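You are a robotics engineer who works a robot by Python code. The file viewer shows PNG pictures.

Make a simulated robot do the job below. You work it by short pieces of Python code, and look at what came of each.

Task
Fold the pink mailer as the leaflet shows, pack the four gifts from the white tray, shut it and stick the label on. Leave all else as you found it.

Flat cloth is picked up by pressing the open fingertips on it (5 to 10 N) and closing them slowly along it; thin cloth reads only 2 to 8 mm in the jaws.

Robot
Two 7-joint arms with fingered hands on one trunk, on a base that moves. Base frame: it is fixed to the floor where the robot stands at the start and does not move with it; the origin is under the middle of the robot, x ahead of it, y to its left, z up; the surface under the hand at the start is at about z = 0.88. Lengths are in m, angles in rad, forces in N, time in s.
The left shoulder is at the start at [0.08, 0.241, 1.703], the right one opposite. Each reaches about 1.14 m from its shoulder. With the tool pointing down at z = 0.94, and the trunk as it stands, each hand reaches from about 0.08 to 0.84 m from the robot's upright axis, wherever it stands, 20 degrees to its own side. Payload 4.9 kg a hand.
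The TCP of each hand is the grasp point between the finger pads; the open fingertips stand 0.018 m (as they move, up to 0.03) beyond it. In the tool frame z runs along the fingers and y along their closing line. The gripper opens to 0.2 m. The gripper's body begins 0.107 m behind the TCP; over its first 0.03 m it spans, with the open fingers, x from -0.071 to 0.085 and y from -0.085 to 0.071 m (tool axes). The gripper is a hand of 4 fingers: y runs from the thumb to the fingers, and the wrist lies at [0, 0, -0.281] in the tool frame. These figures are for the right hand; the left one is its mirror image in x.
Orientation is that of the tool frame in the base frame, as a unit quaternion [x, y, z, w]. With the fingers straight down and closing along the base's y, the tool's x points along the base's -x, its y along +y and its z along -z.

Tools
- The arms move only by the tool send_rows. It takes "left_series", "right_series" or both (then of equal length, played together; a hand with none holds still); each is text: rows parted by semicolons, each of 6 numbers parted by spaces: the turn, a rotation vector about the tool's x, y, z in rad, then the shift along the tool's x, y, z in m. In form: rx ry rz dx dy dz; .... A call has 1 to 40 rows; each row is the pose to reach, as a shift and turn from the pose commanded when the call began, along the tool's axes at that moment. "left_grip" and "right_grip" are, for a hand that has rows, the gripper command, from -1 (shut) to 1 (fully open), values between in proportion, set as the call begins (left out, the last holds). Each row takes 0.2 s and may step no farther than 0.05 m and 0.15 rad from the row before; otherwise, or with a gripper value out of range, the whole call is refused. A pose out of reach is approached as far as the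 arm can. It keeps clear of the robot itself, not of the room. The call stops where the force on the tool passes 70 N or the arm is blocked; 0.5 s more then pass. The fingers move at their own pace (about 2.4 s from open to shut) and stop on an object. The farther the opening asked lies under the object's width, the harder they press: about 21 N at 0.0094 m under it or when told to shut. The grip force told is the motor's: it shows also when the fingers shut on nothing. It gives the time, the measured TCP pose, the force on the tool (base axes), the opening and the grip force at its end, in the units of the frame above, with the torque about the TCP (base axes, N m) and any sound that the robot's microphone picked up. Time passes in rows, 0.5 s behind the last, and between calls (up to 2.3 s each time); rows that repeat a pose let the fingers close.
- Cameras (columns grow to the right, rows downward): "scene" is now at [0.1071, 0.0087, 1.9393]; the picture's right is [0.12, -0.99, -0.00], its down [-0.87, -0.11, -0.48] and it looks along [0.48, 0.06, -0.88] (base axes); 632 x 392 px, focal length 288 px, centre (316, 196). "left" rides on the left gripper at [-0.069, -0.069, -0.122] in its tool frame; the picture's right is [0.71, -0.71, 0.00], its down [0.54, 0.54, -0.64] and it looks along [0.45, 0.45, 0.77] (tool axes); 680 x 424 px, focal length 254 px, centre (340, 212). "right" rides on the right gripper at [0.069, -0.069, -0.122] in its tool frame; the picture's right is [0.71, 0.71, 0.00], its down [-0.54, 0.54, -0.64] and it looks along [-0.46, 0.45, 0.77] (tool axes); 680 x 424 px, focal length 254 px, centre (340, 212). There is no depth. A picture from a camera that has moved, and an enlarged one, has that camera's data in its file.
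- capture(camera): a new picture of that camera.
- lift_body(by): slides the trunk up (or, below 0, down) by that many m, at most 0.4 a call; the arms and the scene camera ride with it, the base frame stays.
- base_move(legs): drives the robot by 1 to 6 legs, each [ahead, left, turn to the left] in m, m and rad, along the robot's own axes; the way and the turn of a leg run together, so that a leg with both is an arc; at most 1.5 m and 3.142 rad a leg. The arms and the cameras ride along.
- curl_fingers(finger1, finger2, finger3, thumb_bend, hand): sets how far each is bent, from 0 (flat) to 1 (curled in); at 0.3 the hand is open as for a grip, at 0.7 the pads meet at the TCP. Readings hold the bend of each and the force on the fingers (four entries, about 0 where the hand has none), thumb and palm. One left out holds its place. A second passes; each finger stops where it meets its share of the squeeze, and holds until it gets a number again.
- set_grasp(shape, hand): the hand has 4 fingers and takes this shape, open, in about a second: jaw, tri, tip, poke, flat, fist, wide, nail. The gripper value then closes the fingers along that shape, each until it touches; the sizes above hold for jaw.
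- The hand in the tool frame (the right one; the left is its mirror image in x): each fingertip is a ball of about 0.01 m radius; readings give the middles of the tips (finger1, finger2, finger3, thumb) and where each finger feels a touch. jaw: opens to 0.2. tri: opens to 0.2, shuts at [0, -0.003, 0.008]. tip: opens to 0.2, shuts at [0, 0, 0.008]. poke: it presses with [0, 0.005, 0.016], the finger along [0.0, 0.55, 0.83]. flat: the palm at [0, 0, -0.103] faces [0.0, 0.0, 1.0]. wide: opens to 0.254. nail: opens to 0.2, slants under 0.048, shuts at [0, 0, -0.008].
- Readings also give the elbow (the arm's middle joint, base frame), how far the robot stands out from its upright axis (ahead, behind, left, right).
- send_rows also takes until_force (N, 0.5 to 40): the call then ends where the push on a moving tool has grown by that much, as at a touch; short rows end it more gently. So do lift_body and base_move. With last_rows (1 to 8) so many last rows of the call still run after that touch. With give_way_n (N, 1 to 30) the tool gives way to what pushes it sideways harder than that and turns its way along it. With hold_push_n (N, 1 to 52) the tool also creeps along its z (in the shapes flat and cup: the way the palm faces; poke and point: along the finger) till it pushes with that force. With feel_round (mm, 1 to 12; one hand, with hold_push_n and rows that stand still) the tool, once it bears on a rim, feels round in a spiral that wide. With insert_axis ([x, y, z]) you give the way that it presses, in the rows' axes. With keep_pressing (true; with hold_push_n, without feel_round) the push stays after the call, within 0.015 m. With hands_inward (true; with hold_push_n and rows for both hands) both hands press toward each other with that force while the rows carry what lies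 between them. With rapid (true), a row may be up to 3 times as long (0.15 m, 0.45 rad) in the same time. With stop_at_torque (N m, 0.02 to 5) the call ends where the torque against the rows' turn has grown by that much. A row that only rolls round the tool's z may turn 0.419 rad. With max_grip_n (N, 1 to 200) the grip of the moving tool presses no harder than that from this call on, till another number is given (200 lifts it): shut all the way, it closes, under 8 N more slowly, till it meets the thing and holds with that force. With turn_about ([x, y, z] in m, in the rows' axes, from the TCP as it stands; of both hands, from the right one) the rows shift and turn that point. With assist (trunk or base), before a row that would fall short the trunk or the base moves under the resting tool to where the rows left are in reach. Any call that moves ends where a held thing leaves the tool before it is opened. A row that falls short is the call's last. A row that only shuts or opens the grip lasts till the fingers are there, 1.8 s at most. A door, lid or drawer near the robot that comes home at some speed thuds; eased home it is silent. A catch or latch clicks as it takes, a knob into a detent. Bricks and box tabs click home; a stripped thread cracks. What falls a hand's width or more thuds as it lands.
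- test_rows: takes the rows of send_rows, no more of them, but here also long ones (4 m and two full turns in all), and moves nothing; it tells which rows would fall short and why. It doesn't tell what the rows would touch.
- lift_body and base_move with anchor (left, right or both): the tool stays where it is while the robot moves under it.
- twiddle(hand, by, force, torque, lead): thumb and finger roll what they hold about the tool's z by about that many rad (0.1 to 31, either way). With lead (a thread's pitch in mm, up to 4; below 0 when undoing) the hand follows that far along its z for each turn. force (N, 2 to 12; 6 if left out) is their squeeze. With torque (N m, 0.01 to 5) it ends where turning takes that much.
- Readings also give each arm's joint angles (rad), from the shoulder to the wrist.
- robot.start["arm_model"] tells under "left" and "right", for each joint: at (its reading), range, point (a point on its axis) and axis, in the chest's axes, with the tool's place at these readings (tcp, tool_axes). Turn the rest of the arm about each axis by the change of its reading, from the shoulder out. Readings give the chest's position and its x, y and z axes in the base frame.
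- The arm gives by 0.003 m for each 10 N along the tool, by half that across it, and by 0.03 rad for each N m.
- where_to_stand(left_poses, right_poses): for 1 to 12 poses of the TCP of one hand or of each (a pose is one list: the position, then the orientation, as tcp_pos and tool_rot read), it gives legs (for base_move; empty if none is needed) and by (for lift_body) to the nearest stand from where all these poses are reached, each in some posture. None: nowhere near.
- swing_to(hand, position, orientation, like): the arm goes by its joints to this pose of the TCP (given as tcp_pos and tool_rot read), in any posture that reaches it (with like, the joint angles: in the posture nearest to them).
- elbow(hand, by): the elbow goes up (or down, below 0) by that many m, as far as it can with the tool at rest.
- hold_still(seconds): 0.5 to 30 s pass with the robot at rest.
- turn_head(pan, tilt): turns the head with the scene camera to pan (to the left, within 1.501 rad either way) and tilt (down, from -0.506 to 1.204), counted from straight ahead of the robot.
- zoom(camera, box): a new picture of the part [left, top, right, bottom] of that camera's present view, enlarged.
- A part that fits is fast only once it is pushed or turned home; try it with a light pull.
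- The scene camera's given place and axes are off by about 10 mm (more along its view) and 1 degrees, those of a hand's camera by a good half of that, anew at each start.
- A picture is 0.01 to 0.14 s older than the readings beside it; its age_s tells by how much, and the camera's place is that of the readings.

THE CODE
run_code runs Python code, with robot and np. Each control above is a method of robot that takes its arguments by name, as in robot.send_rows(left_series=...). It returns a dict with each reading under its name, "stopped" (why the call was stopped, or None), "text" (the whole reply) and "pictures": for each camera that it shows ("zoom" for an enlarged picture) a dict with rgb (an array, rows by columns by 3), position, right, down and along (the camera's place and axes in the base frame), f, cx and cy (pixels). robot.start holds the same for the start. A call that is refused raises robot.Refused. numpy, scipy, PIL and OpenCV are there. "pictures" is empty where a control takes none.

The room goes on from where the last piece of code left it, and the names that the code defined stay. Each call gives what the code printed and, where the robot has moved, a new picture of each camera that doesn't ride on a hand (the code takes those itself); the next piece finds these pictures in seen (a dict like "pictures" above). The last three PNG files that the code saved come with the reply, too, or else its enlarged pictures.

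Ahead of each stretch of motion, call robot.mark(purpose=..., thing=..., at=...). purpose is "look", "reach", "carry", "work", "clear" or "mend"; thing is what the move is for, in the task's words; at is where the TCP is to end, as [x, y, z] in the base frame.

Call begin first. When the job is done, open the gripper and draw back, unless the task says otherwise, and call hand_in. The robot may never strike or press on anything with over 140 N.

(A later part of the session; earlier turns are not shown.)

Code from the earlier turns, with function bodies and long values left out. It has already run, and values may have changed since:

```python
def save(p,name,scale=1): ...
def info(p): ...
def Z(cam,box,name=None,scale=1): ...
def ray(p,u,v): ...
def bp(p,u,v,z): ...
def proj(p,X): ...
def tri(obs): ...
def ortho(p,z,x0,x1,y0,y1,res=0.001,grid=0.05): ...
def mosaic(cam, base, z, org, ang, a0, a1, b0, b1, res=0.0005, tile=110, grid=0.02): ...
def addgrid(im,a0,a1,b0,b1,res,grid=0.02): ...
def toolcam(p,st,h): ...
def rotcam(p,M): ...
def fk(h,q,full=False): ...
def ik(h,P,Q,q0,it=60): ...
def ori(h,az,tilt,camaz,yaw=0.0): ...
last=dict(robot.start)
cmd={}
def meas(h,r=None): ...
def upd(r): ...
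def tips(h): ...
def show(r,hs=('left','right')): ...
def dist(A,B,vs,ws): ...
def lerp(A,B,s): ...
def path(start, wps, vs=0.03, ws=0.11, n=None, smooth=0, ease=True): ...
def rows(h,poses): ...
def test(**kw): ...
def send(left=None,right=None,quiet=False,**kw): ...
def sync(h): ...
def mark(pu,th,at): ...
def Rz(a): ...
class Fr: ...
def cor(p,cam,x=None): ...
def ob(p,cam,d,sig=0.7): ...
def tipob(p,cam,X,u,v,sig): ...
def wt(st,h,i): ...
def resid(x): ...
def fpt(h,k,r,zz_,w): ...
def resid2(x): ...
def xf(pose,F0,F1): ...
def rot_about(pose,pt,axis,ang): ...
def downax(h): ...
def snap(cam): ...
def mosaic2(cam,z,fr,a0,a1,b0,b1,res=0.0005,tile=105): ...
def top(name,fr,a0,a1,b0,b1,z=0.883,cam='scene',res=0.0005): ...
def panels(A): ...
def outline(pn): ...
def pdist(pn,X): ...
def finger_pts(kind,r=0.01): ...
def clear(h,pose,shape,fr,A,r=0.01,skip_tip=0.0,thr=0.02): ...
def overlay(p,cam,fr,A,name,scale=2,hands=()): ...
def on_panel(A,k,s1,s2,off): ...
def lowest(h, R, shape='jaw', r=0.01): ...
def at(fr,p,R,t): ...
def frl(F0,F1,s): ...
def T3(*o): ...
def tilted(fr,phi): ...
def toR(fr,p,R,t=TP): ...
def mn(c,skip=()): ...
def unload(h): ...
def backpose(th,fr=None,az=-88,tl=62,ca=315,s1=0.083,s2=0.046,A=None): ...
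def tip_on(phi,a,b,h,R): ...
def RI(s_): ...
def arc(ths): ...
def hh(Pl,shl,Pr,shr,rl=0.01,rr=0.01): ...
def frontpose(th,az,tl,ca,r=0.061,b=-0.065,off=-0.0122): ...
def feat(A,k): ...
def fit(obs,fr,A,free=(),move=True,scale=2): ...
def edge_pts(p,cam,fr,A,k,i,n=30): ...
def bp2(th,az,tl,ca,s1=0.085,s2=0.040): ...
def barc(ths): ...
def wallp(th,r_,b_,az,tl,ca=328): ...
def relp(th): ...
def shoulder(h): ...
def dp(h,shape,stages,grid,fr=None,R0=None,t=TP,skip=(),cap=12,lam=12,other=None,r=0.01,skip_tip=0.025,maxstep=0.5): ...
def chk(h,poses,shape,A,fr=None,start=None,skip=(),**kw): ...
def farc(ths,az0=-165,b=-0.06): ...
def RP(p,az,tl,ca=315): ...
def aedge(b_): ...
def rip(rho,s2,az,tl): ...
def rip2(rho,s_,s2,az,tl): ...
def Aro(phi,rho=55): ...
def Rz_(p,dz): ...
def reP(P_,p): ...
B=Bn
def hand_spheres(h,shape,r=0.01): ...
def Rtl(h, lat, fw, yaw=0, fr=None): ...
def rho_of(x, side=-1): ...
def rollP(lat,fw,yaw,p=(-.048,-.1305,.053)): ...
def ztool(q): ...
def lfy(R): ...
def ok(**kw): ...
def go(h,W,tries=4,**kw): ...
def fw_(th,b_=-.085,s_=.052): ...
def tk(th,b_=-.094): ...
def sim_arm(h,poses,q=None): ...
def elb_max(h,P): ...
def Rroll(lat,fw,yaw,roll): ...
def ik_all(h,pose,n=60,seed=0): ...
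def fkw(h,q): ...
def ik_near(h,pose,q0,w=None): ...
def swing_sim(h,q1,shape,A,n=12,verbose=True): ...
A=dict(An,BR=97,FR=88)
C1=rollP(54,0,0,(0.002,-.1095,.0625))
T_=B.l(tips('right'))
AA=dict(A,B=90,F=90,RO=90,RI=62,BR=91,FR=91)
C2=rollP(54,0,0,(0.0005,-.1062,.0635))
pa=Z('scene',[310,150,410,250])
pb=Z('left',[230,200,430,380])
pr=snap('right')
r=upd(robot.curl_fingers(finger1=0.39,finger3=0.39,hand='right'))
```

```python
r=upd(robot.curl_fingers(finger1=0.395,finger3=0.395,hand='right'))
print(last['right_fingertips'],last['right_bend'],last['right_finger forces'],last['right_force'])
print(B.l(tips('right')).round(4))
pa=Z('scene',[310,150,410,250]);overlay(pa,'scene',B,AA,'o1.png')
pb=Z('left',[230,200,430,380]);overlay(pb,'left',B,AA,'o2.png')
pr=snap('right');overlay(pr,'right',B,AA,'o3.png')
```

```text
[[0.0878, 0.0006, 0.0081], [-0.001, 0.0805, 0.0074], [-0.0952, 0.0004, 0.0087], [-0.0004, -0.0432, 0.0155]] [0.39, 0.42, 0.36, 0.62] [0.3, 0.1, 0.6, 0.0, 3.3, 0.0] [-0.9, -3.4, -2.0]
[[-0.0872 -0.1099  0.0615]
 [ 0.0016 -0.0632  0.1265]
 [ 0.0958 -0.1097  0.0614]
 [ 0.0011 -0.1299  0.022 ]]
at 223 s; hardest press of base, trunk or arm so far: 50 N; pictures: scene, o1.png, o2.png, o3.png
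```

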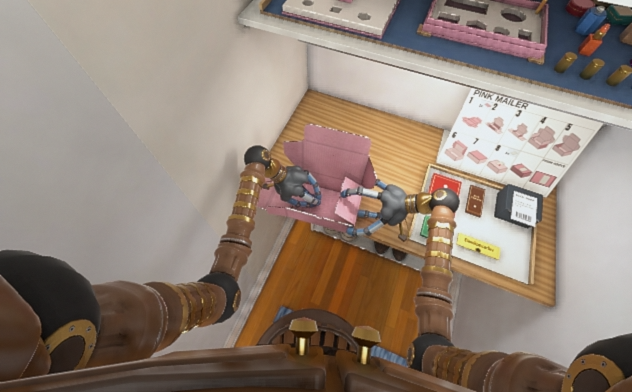

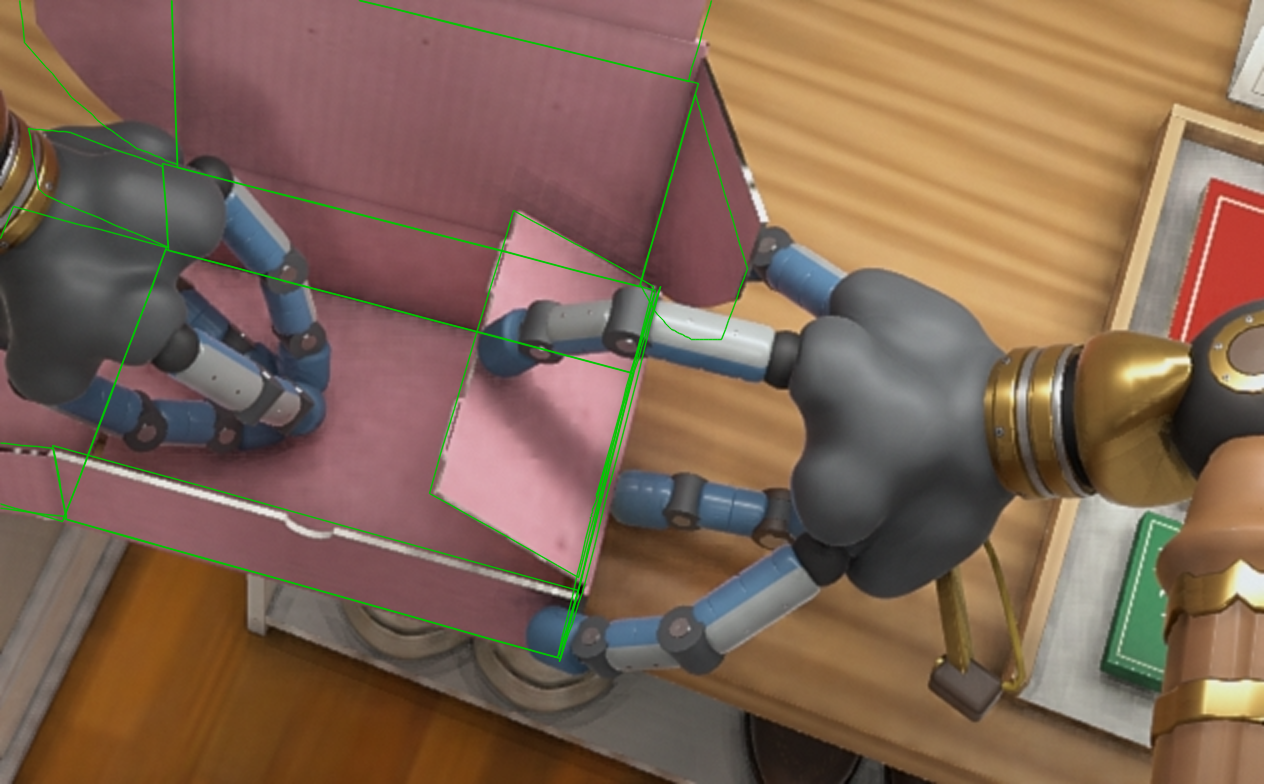

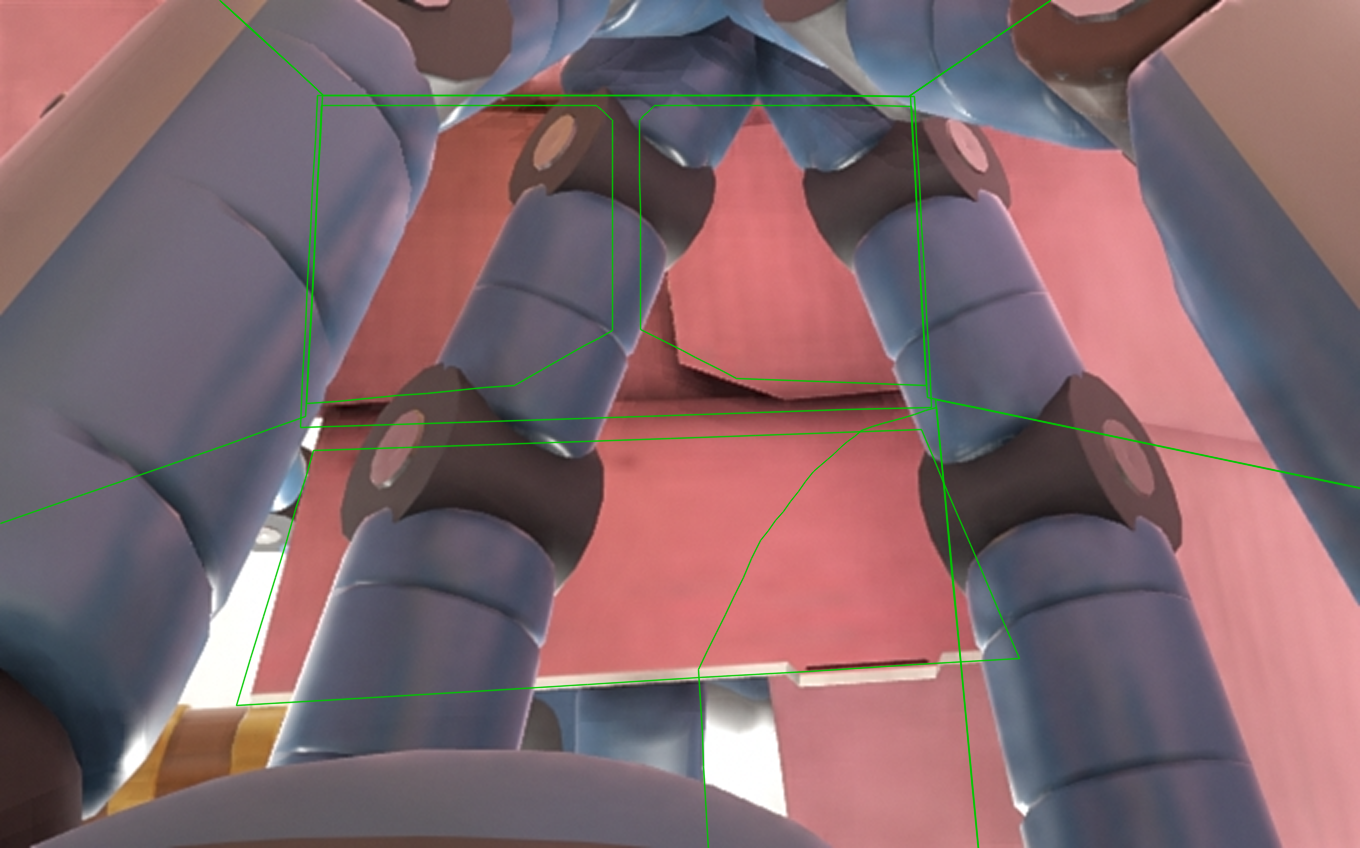

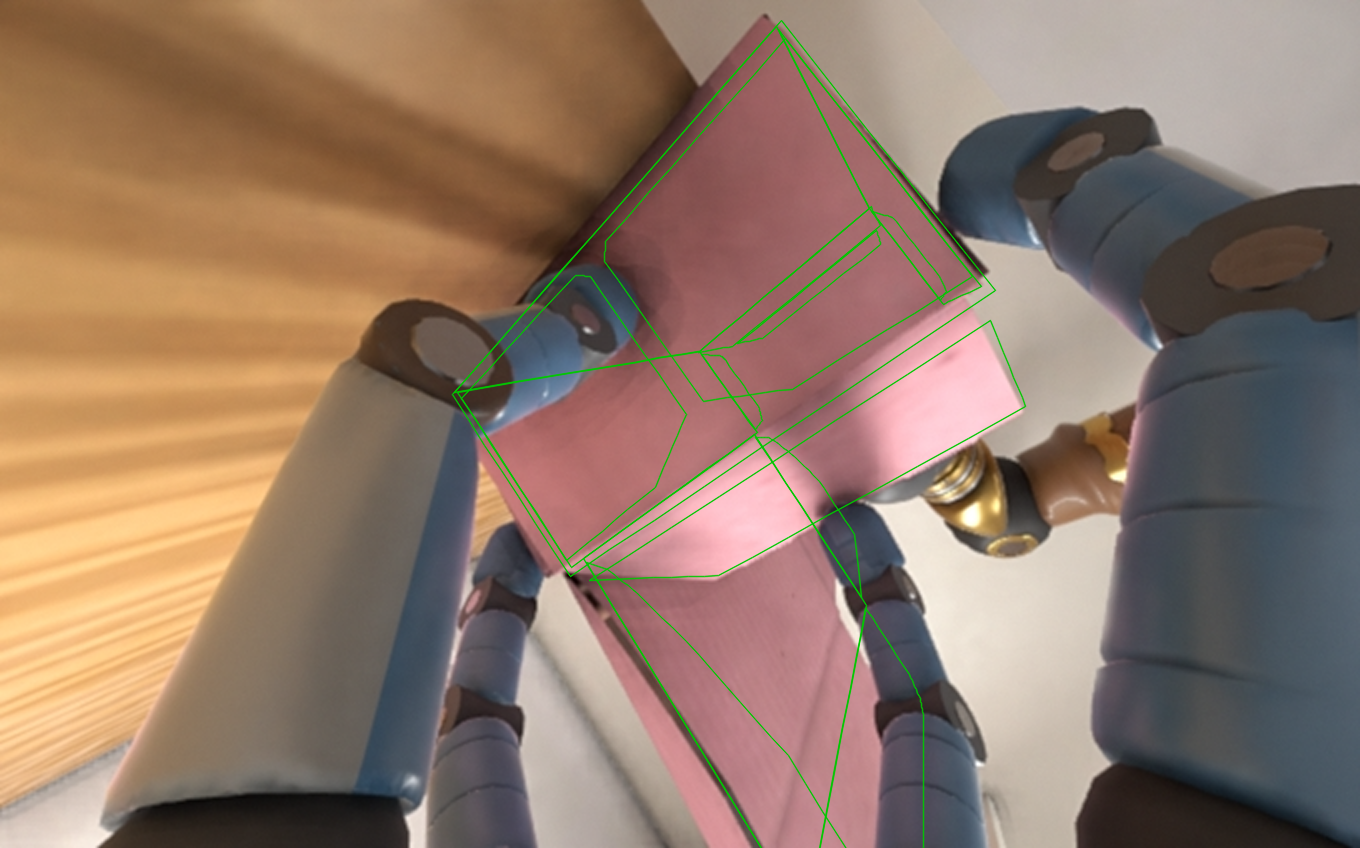

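```python
def curl(h,**kw):
    r=upd(robot.curl_fingers(hand=h,**kw));print(r['time'],r['stopped'],last[h+'_bend'],last[h+'_finger forces'],last[h+'_force'],B.l(tips(h)).round(4).tolist(),[l for l in r['text'].split('\n') if 'sound' in l or 'click' in l]);return r
r=curl('right',finger3=0.40,finger2=0.47)
if B.l(tips('right'))[2,0]>0.090:r=curl('right',finger3=0.40,finger2=0.50)
pa=Z('scene',[310,150,410,250]);overlay(pa,'scene',B,AA,'o1.png')
pb=Z('left',[230,200,430,380]);overlay(pb,'left',B,AA,'o2.png')
```

```text
224.4 None [0.38, 0.47, 0.37, 0.62] [0.2, 0.0, 1.3, 0.1, 2.0, 0.0] [0.7, -2.2, -1.7] [[-0.0876, -0.1105, 0.0608], [0.001, -0.0703, 0.116], [0.0929, -0.1095, 0.0607], [0.0015, -0.1295, 0.0221]] []
225.8 None [0.38, 0.49, 0.39, 0.62] [0.2, 0.0, 4.6, 0.1, 1.8, 0.1] [4.0, -1.3, -3.1] [[-0.0866, -0.1103, 0.0592], [0.0021, -0.0721, 0.1114], [0.0897, -0.1104, 0.0618], [0.0018, -0.1299, 0.0218]] []
at 226 s; hardest press of base, trunk or arm so far: 50 N; pictures: scene, o1.png, o2.png
```

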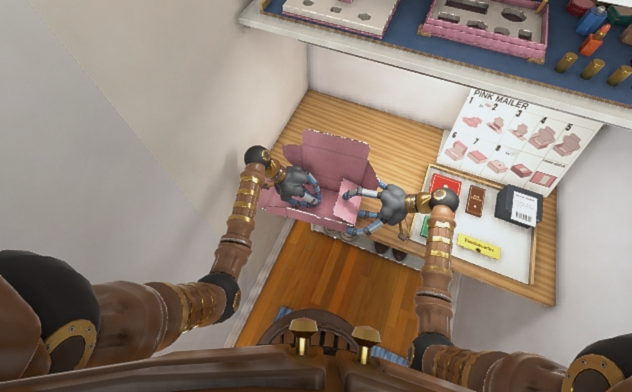

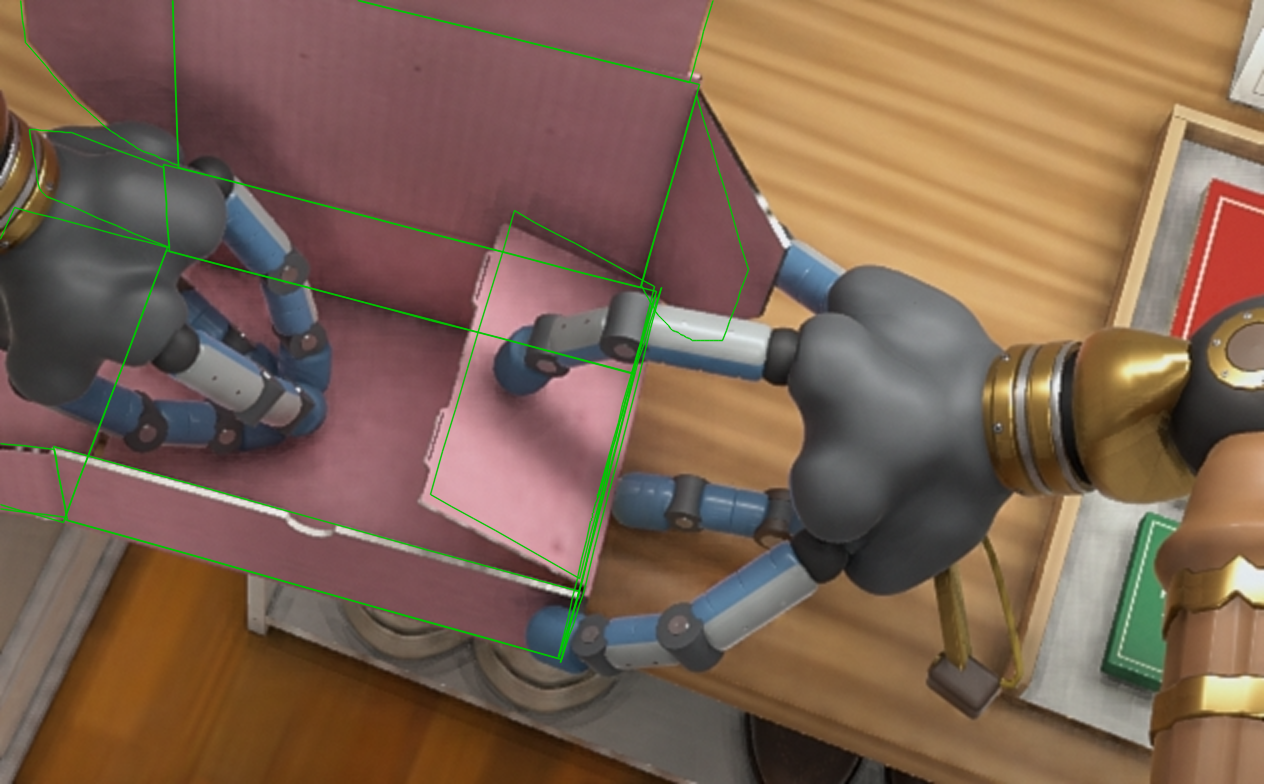

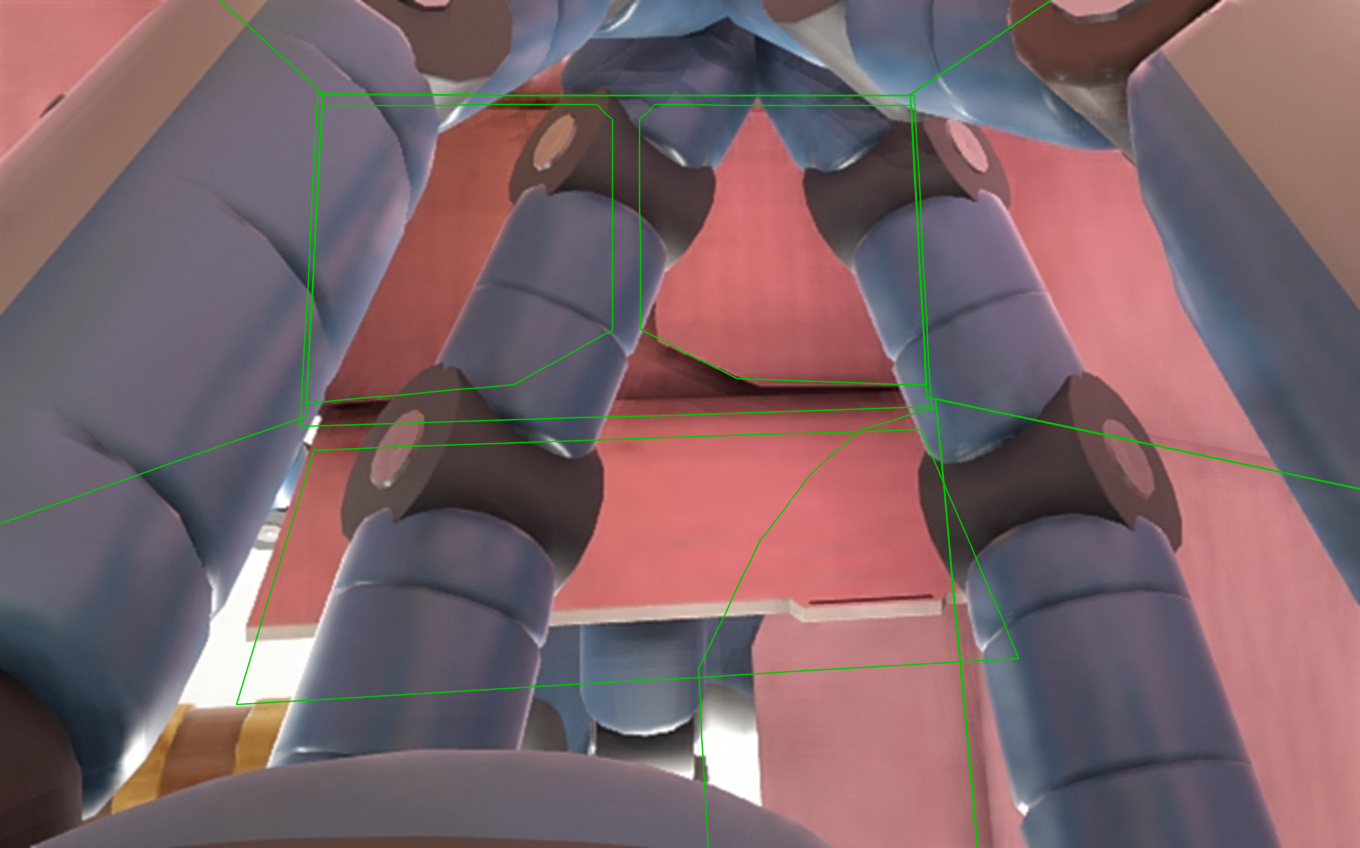

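```python
P,R=cmd['right'];C3=(P-R[:,1]*0.0185+B.R@np.array([0,.002,0]),R)
r=go('right',[C3],vs=.004)
print(B.l(tips('right')).round(4).tolist())
r=curl('right',thumb_bend=0.68)
AA=dict(A,B=88,F=89,RO=90,RI=95,BR=91,FR=91,DR=42)
pa=Z('scene',[310,150,410,250]);overlay(pa,'scene',B,AA,'o1.png')
pb=Z('left',[230,200,430,380]);overlay(pb,'left',B,AA,'o2.png')
pr=snap('right');overlay(pr,'right',B,AA,'o3.png');print(last['right_fingertips'])
```

```text
t 227.5 stopped: None
  | right joints allow a turn about the tool's z of: [4.538, -1.396]
  | hardest press of base, trunk or arm so far: 50 N
  | stops so far: 2
  right tcp [0.5291, -0.093, 0.9339] F [2.3, -1.2, 2.6] M [0.03, -0.03, -0.08] w 0.0814 ff [1.2, 1.4, 4.5, 0.0, 0.0, 0.0] q [0.34, -0.016, -0.15, 1.55, 0.939, -1.566, -1.616] elb [0.0891, -0.2398, 1.1576] dcmd [-0.2 -4.6 -1.8]
[[-0.0846, -0.1203, 0.0461], [0.0014, -0.0853, 0.0941], [0.0854, -0.1228, 0.0435], [0.0008, -0.1383, 0.0082]]
228.8 None [0.39, 0.5, 0.39, 0.67] [0.9, 0.7, 2.3, 0.0, 4.5, 0.1] [1.0, -4.9, 0.5] [[-0.0862, -0.1204, 0.0465], [0.0006, -0.084, 0.0961], [0.0871, -0.1224, 0.0432], [0.0003, -0.129, 0.0342]] []
[[0.0869, -0.0006, 0.008], [0.0, 0.0608, 0.0079], [-0.0864, -0.0048, 0.0082], [0.0004, -0.0158, 0.0083]]
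at 229 s; hardest press of base, trunk or arm so far: 50 N; pictures: scene, o1.png, o2.png, o3.png
```

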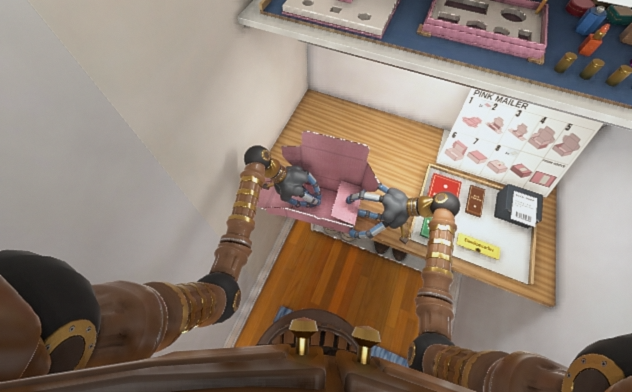

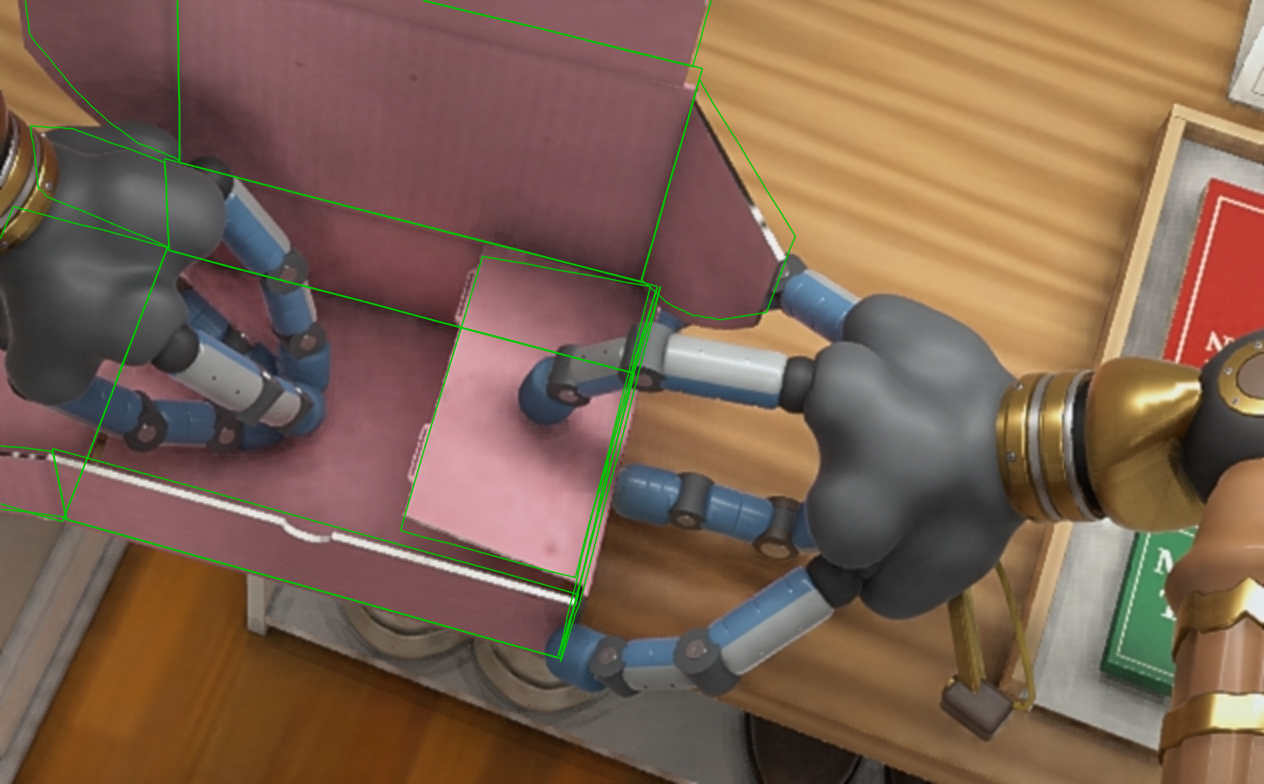

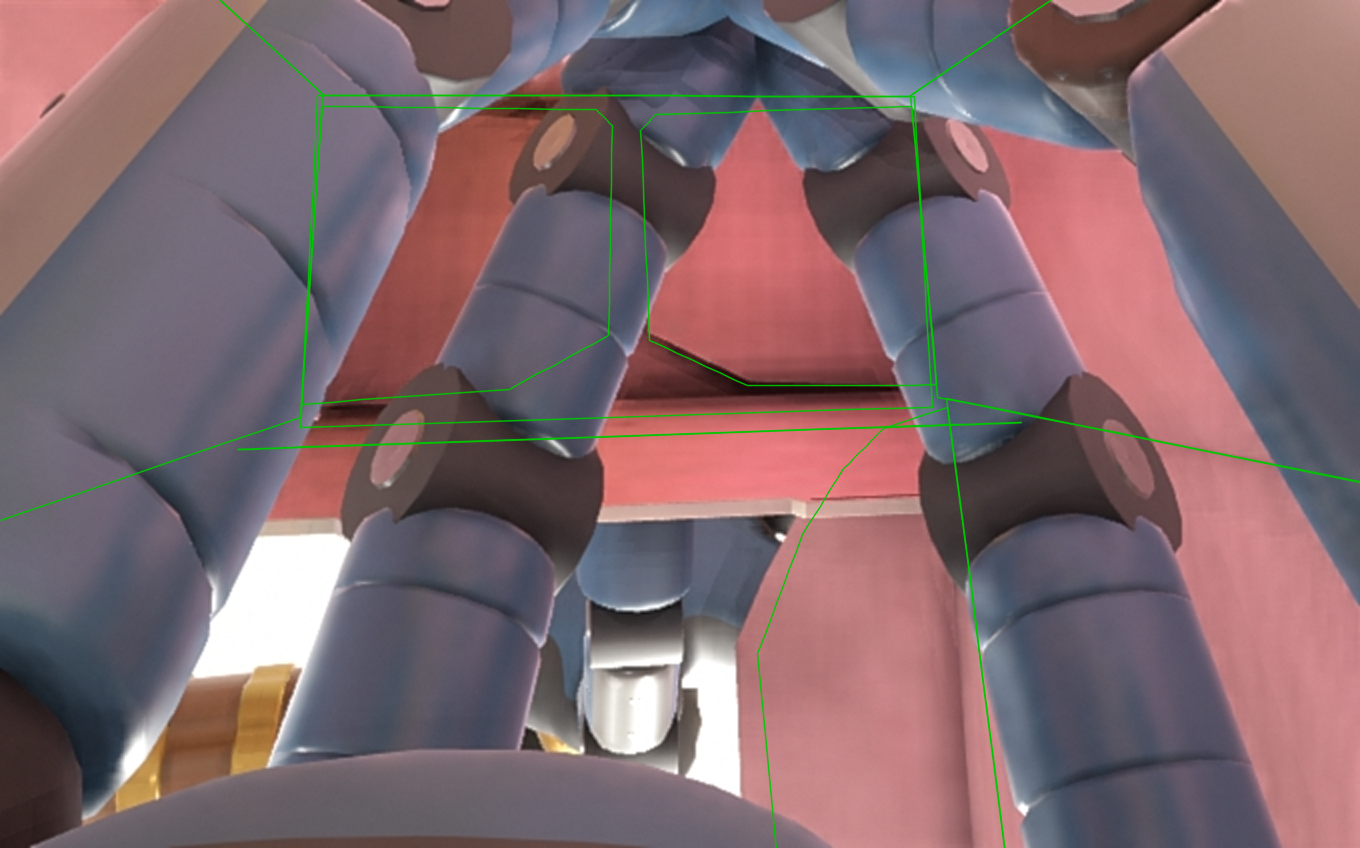

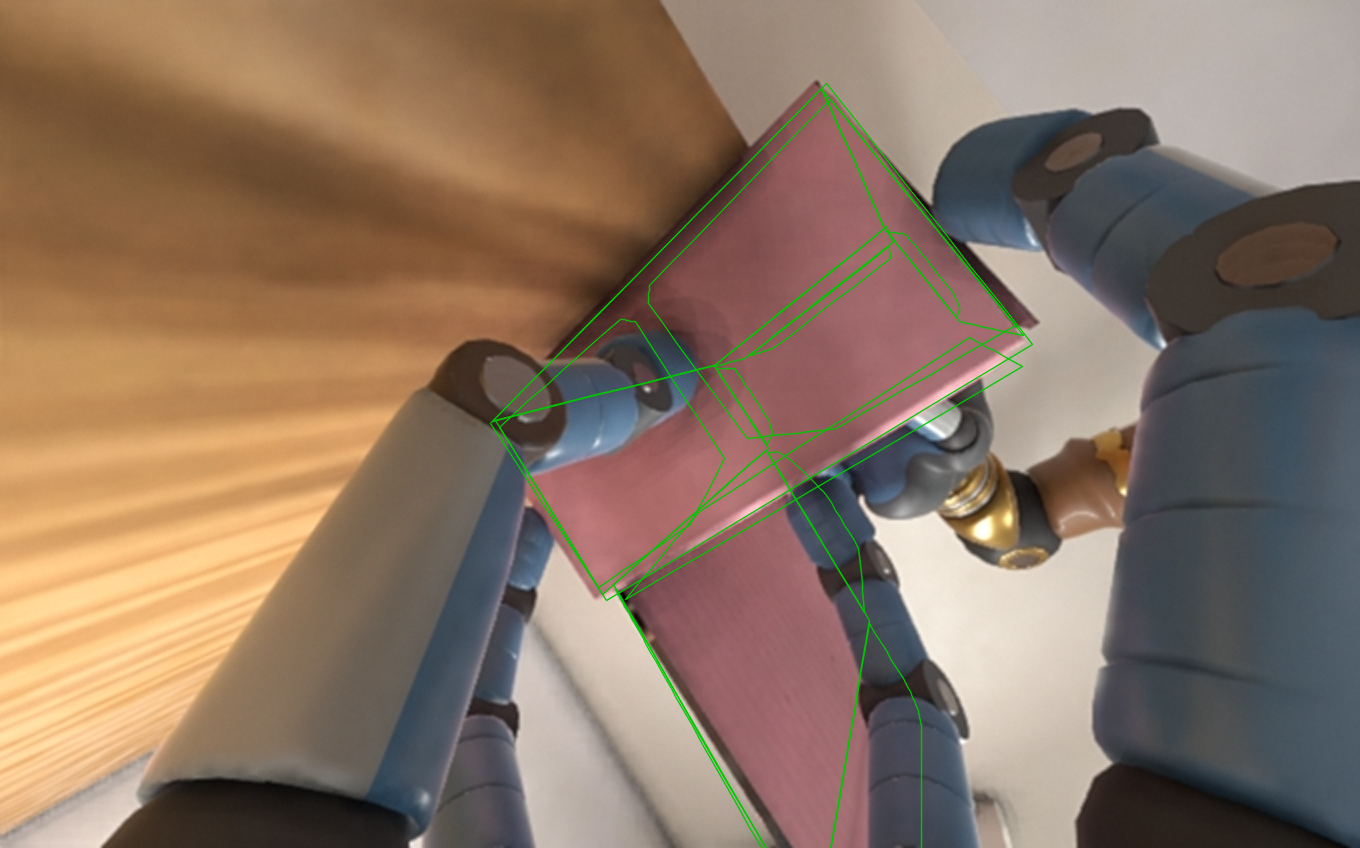

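```python
TT=np.array([0,-.0158,.0083]);sh=(0.087,0.061,0.087,0.016)
offs=B.l(meas('right')[0])-B.l(cmd['right'][0]);print(offs)
def thP(lat,fw,yaw,p):return toR(B,np.array(p)-np.array([0,-.0045,-.001]),Rtl('right',lat,fw,yaw),TT)
def actual(P):return (P[0]+B.R@np.array([0,-.0045,-.001]),P[1])
def tipsB(P,sh):return [B.l(P[0]+P[1]@np.array(v)).round(3).tolist() for v in((sh[0],0,.008),(0,sh[1],.008),(-sh[2],0,.008),(0,-sh[3],.008))]
st=[(44,0,0,(0,-.1295,.034)),(40,0,-8,(-.002,-.130,.034)),(35,5,-15,(-.018,-.130,.034)),(26,12,-19,(-.033,-.130,.034)),(16,18,-20,(-.040,-.130,.034)),(6,22,-20,(-.042,-.130,.035))]
for x in st:
    P=actual(thP(*x));T_=tipsB(P,sh);rho=rho_of(np.array(T_[1]))
    print(x[:3],T_,rho,clear('right',P,sh,B,dict(AA,RI=rho[0],B=88 if x[2]>-10 else 84,F=88),thr=.02),hh(meas('left'),'jaw',P,sh))
print(ok(right=path(cmd['right'],[thP(*x) for x in st],ws=.06)))
```

```text
[ 0.00021705 -0.00480975 -0.00143547]
(44, 0, 0) [[-0.087, -0.118, 0.045], [-0.0, -0.074, 0.088], [0.087, -0.118, 0.045], [-0.0, -0.13, 0.034]] (np.float64(103.0), np.float64(0.038)) {'F': -4, 'FR': -4, 'B': -4, 'BR': -4, 'lid': 18, 'DR': 7, 'RO': -4, 'RI': 0} 97
(40, 0, -8) [[-0.086, -0.106, 0.044], [0.006, -0.072, 0.084], [0.086, -0.13, 0.044], [-0.002, -0.13, 0.034]] (np.float64(108.0), np.float64(0.04)) {'F': -4, 'FR': -1, 'B': 2, 'BR': 2, 'DR': 6, 'RO': -1, 'RI': 0} 95
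(35, 5, -15) [[-0.099, -0.095, 0.036], [-0.005, -0.068, 0.078], [0.068, -0.14, 0.051], [-0.018, -0.13, 0.034]] (np.float64(113.0), np.float64(0.045)) {'F': 9, 'FR': 1, 'B': 13, 'BR': 10, 'DR': 17, 'RO': -1, 'RI': 0} 89
(26, 12, -19) [[-0.11, -0.089, 0.023], [-0.017, -0.063, 0.067], [0.051, -0.144, 0.059], [-0.033, -0.13, 0.034]] (np.float64(122.0), np.float64(0.052)) {'FR': 1, 'BR': 14, 'DR': 13, 'RO': -1, 'RI': 1} 80
(16, 18, -20) [[-0.114, -0.087, 0.012], [-0.021, -0.058, 0.054], [0.042, -0.144, 0.065], [-0.04, -0.13, 0.034]] (np.float64(130.0), np.float64(0.061)) {'FR': 1, 'BR': 14, 'DR': 16, 'RO': -2, 'RI': 1} 70
(6, 22, -20) [[-0.113, -0.087, 0.004], [-0.019, -0.057, 0.043], [0.038, -0.143, 0.069], [-0.042, -0.13, 0.035]] (np.float64(136.0), np.float64(0.068)) {'FR': 1, 'BR': 13, 'DR': 17, 'RO': -2, 'RI': 0} 56
every row is in reach
at 229 s; hardest press of base, trunk or arm so far: 50 N; pictures: scene
```

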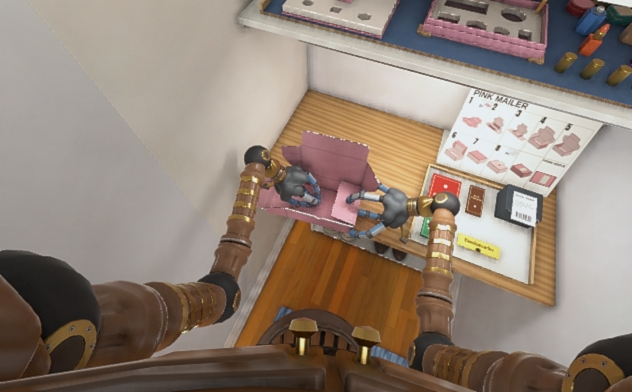

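```python
mark('work','pink mailer: roll the right inner wall over',thP(*st[-1])[0])
r=go('right',[thP(*x) for x in st],ws=.06,vs=.008,smooth=1)
print(B.l(tips('right')).round(4).tolist(),last['right_fingertips'],last['left_force'])
AA=dict(A,B=85,F=86,RO=90,RI=135,BR=91,FR=91,DR=45)
pa=Z('scene',[310,150,410,250]);overlay(pa,'scene',B,AA,'o1.png')
pb=Z('left',[230,200,430,380]);overlay(pb,'left',B,AA,'o2.png')
pr=snap('right');overlay(pr,'right',B,AA,'o3.png')
```

```text
t 233.3 stopped: None
  | right joints allow a turn about the tool's z of: [1.745, -2.269]
  | hardest press of base, trunk or arm so far: 50 N
  | stops so far: 2
  right tcp [0.4921, -0.0758, 0.9269] F [-0.2, -3.7, 3.0] M [0.1, -0.03, 0.04] w 0.0732 ff [0.1, 2.2, 0.0, 0.0, 4.5, 0.0] q [0.148, -0.204, -0.543, 1.911, -0.333, -1.407, -0.71] elb [0.0025, -0.2047, 1.1596] dcmd [ 1.4 -5.  -0.8]
[[-0.1111, -0.0873, 0.0039], [-0.0202, -0.0624, 0.0421], [0.0389, -0.143, 0.069], [-0.0398, -0.1288, 0.0363]] [[0.0874, 0.0002, 0.0083], [0.0018, 0.0551, 0.0076], [-0.0853, -0.0007, 0.008], [0.0, -0.0143, 0.0073]] [-1.2, 0.1, 30.6]
at 233 s; hardest press of base, trunk or arm so far: 50 N; pictures: scene, o1.png, o2.png, o3.png
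```

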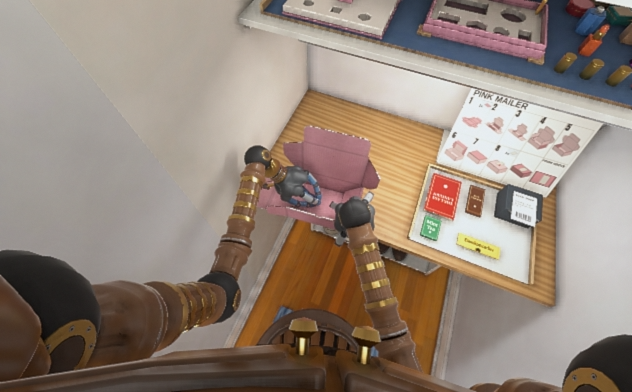

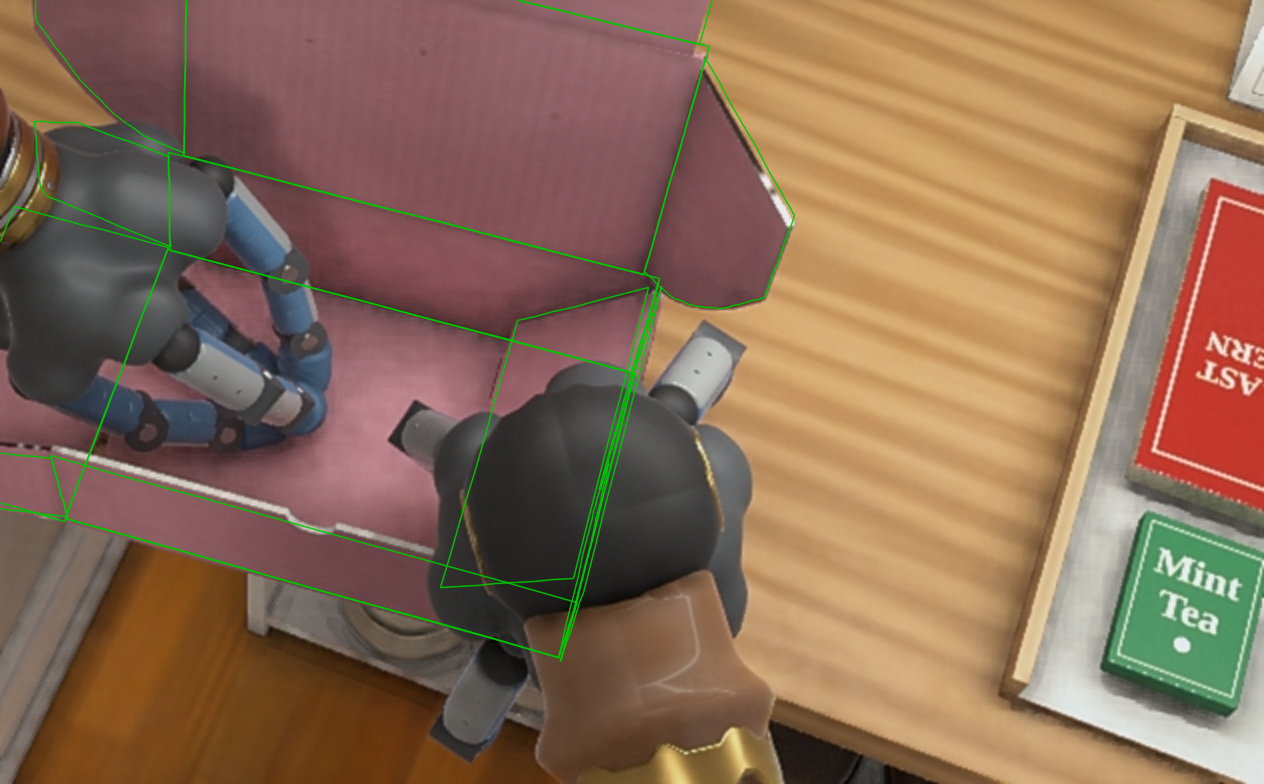

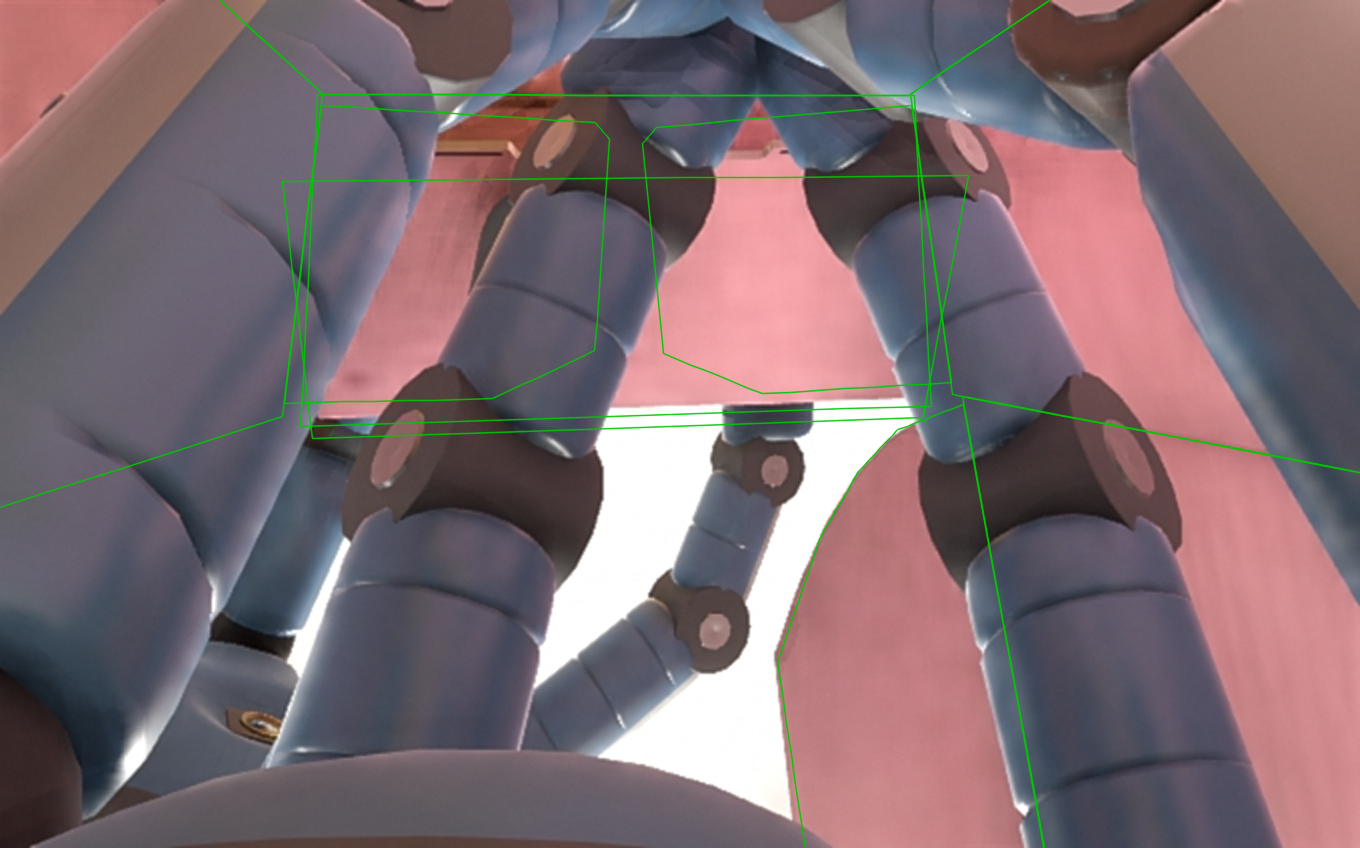

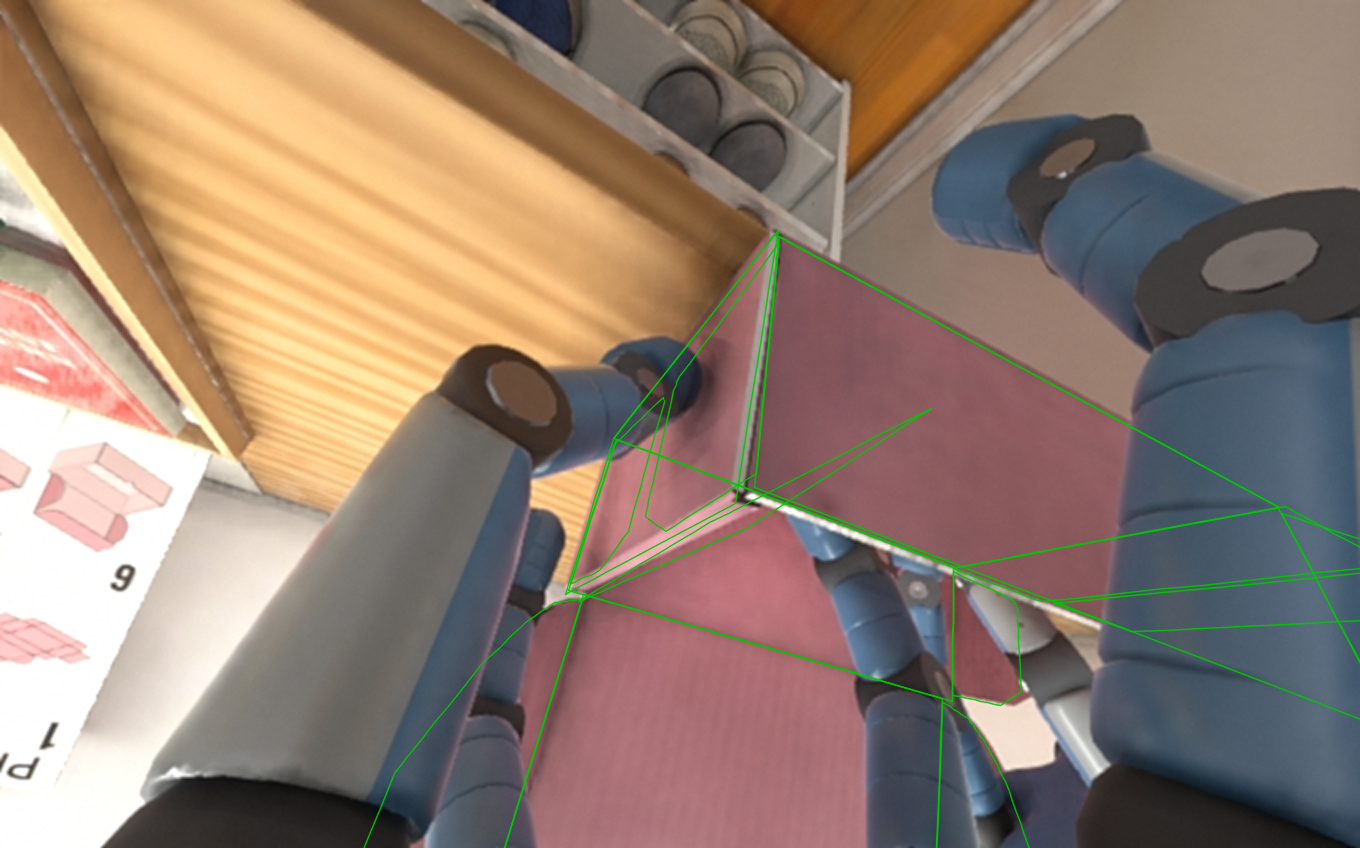

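```python
def extra(r):return [l for l in r['text'].split('\n') if not l.startswith(('left','right','time','trunk','robot x','stands','chest','head','hardest','stops so'))]
def curl(h,**kw):
    r=upd(robot.curl_fingers(hand=h,**kw));print(r['time'],r['stopped'],last[h+'_bend'],last[h+'_finger forces'],last[h+'_force'],B.l(tips(h)).round(4)[[1,3]].tolist(),extra(r));return r
mark('work','pink mailer: press the right inner wall home',cmd['right'][0])
for i in range(3):
    r=curl('right',finger2=0.72)
    if last['right_finger forces'][1]>8 or 'click' in r['text']:break
AA=dict(A,B=85,F=89,RO=90,RI=180,BR=91,FR=91,DR=45)
pa=Z('scene',[310,150,410,250]);overlay(pa,'scene',B,AA,'o1.png')
pb=Z('left',[230,200,430,380],'o2.png',2)
pr=snap('right');overlay(pr,'right',B,AA,'o3.png')
```

```text
234.5 None [0.39, 0.53, 0.4, 0.68] [0.0, 1.7, 0.0, 0.0, 1.7, 0.1] [-0.9, -0.7, 1.2] [[-0.0211, -0.0664, 0.0385], [-0.042, -0.1295, 0.0348]] []
235.6 None [0.39, 0.54, 0.4, 0.67] [0.1, 1.8, 0.0, 0.0, 3.9, 0.0] [-1.6, -1.2, 1.1] [[-0.022, -0.0695, 0.0385], [-0.041, -0.1286, 0.0336]] []
236.5 None [0.39, 0.55, 0.4, 0.68] [0.0, 2.2, 0.0, 0.0, 3.4, 0.0] [-0.6, -2.5, 0.7] [[-0.0214, -0.0728, 0.0357], [-0.0409, -0.1284, 0.0333]] []
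at 237 s; hardest press of base, trunk or arm so far: 50 N; pictures: scene, o1.png, o2.png, o3.png
```

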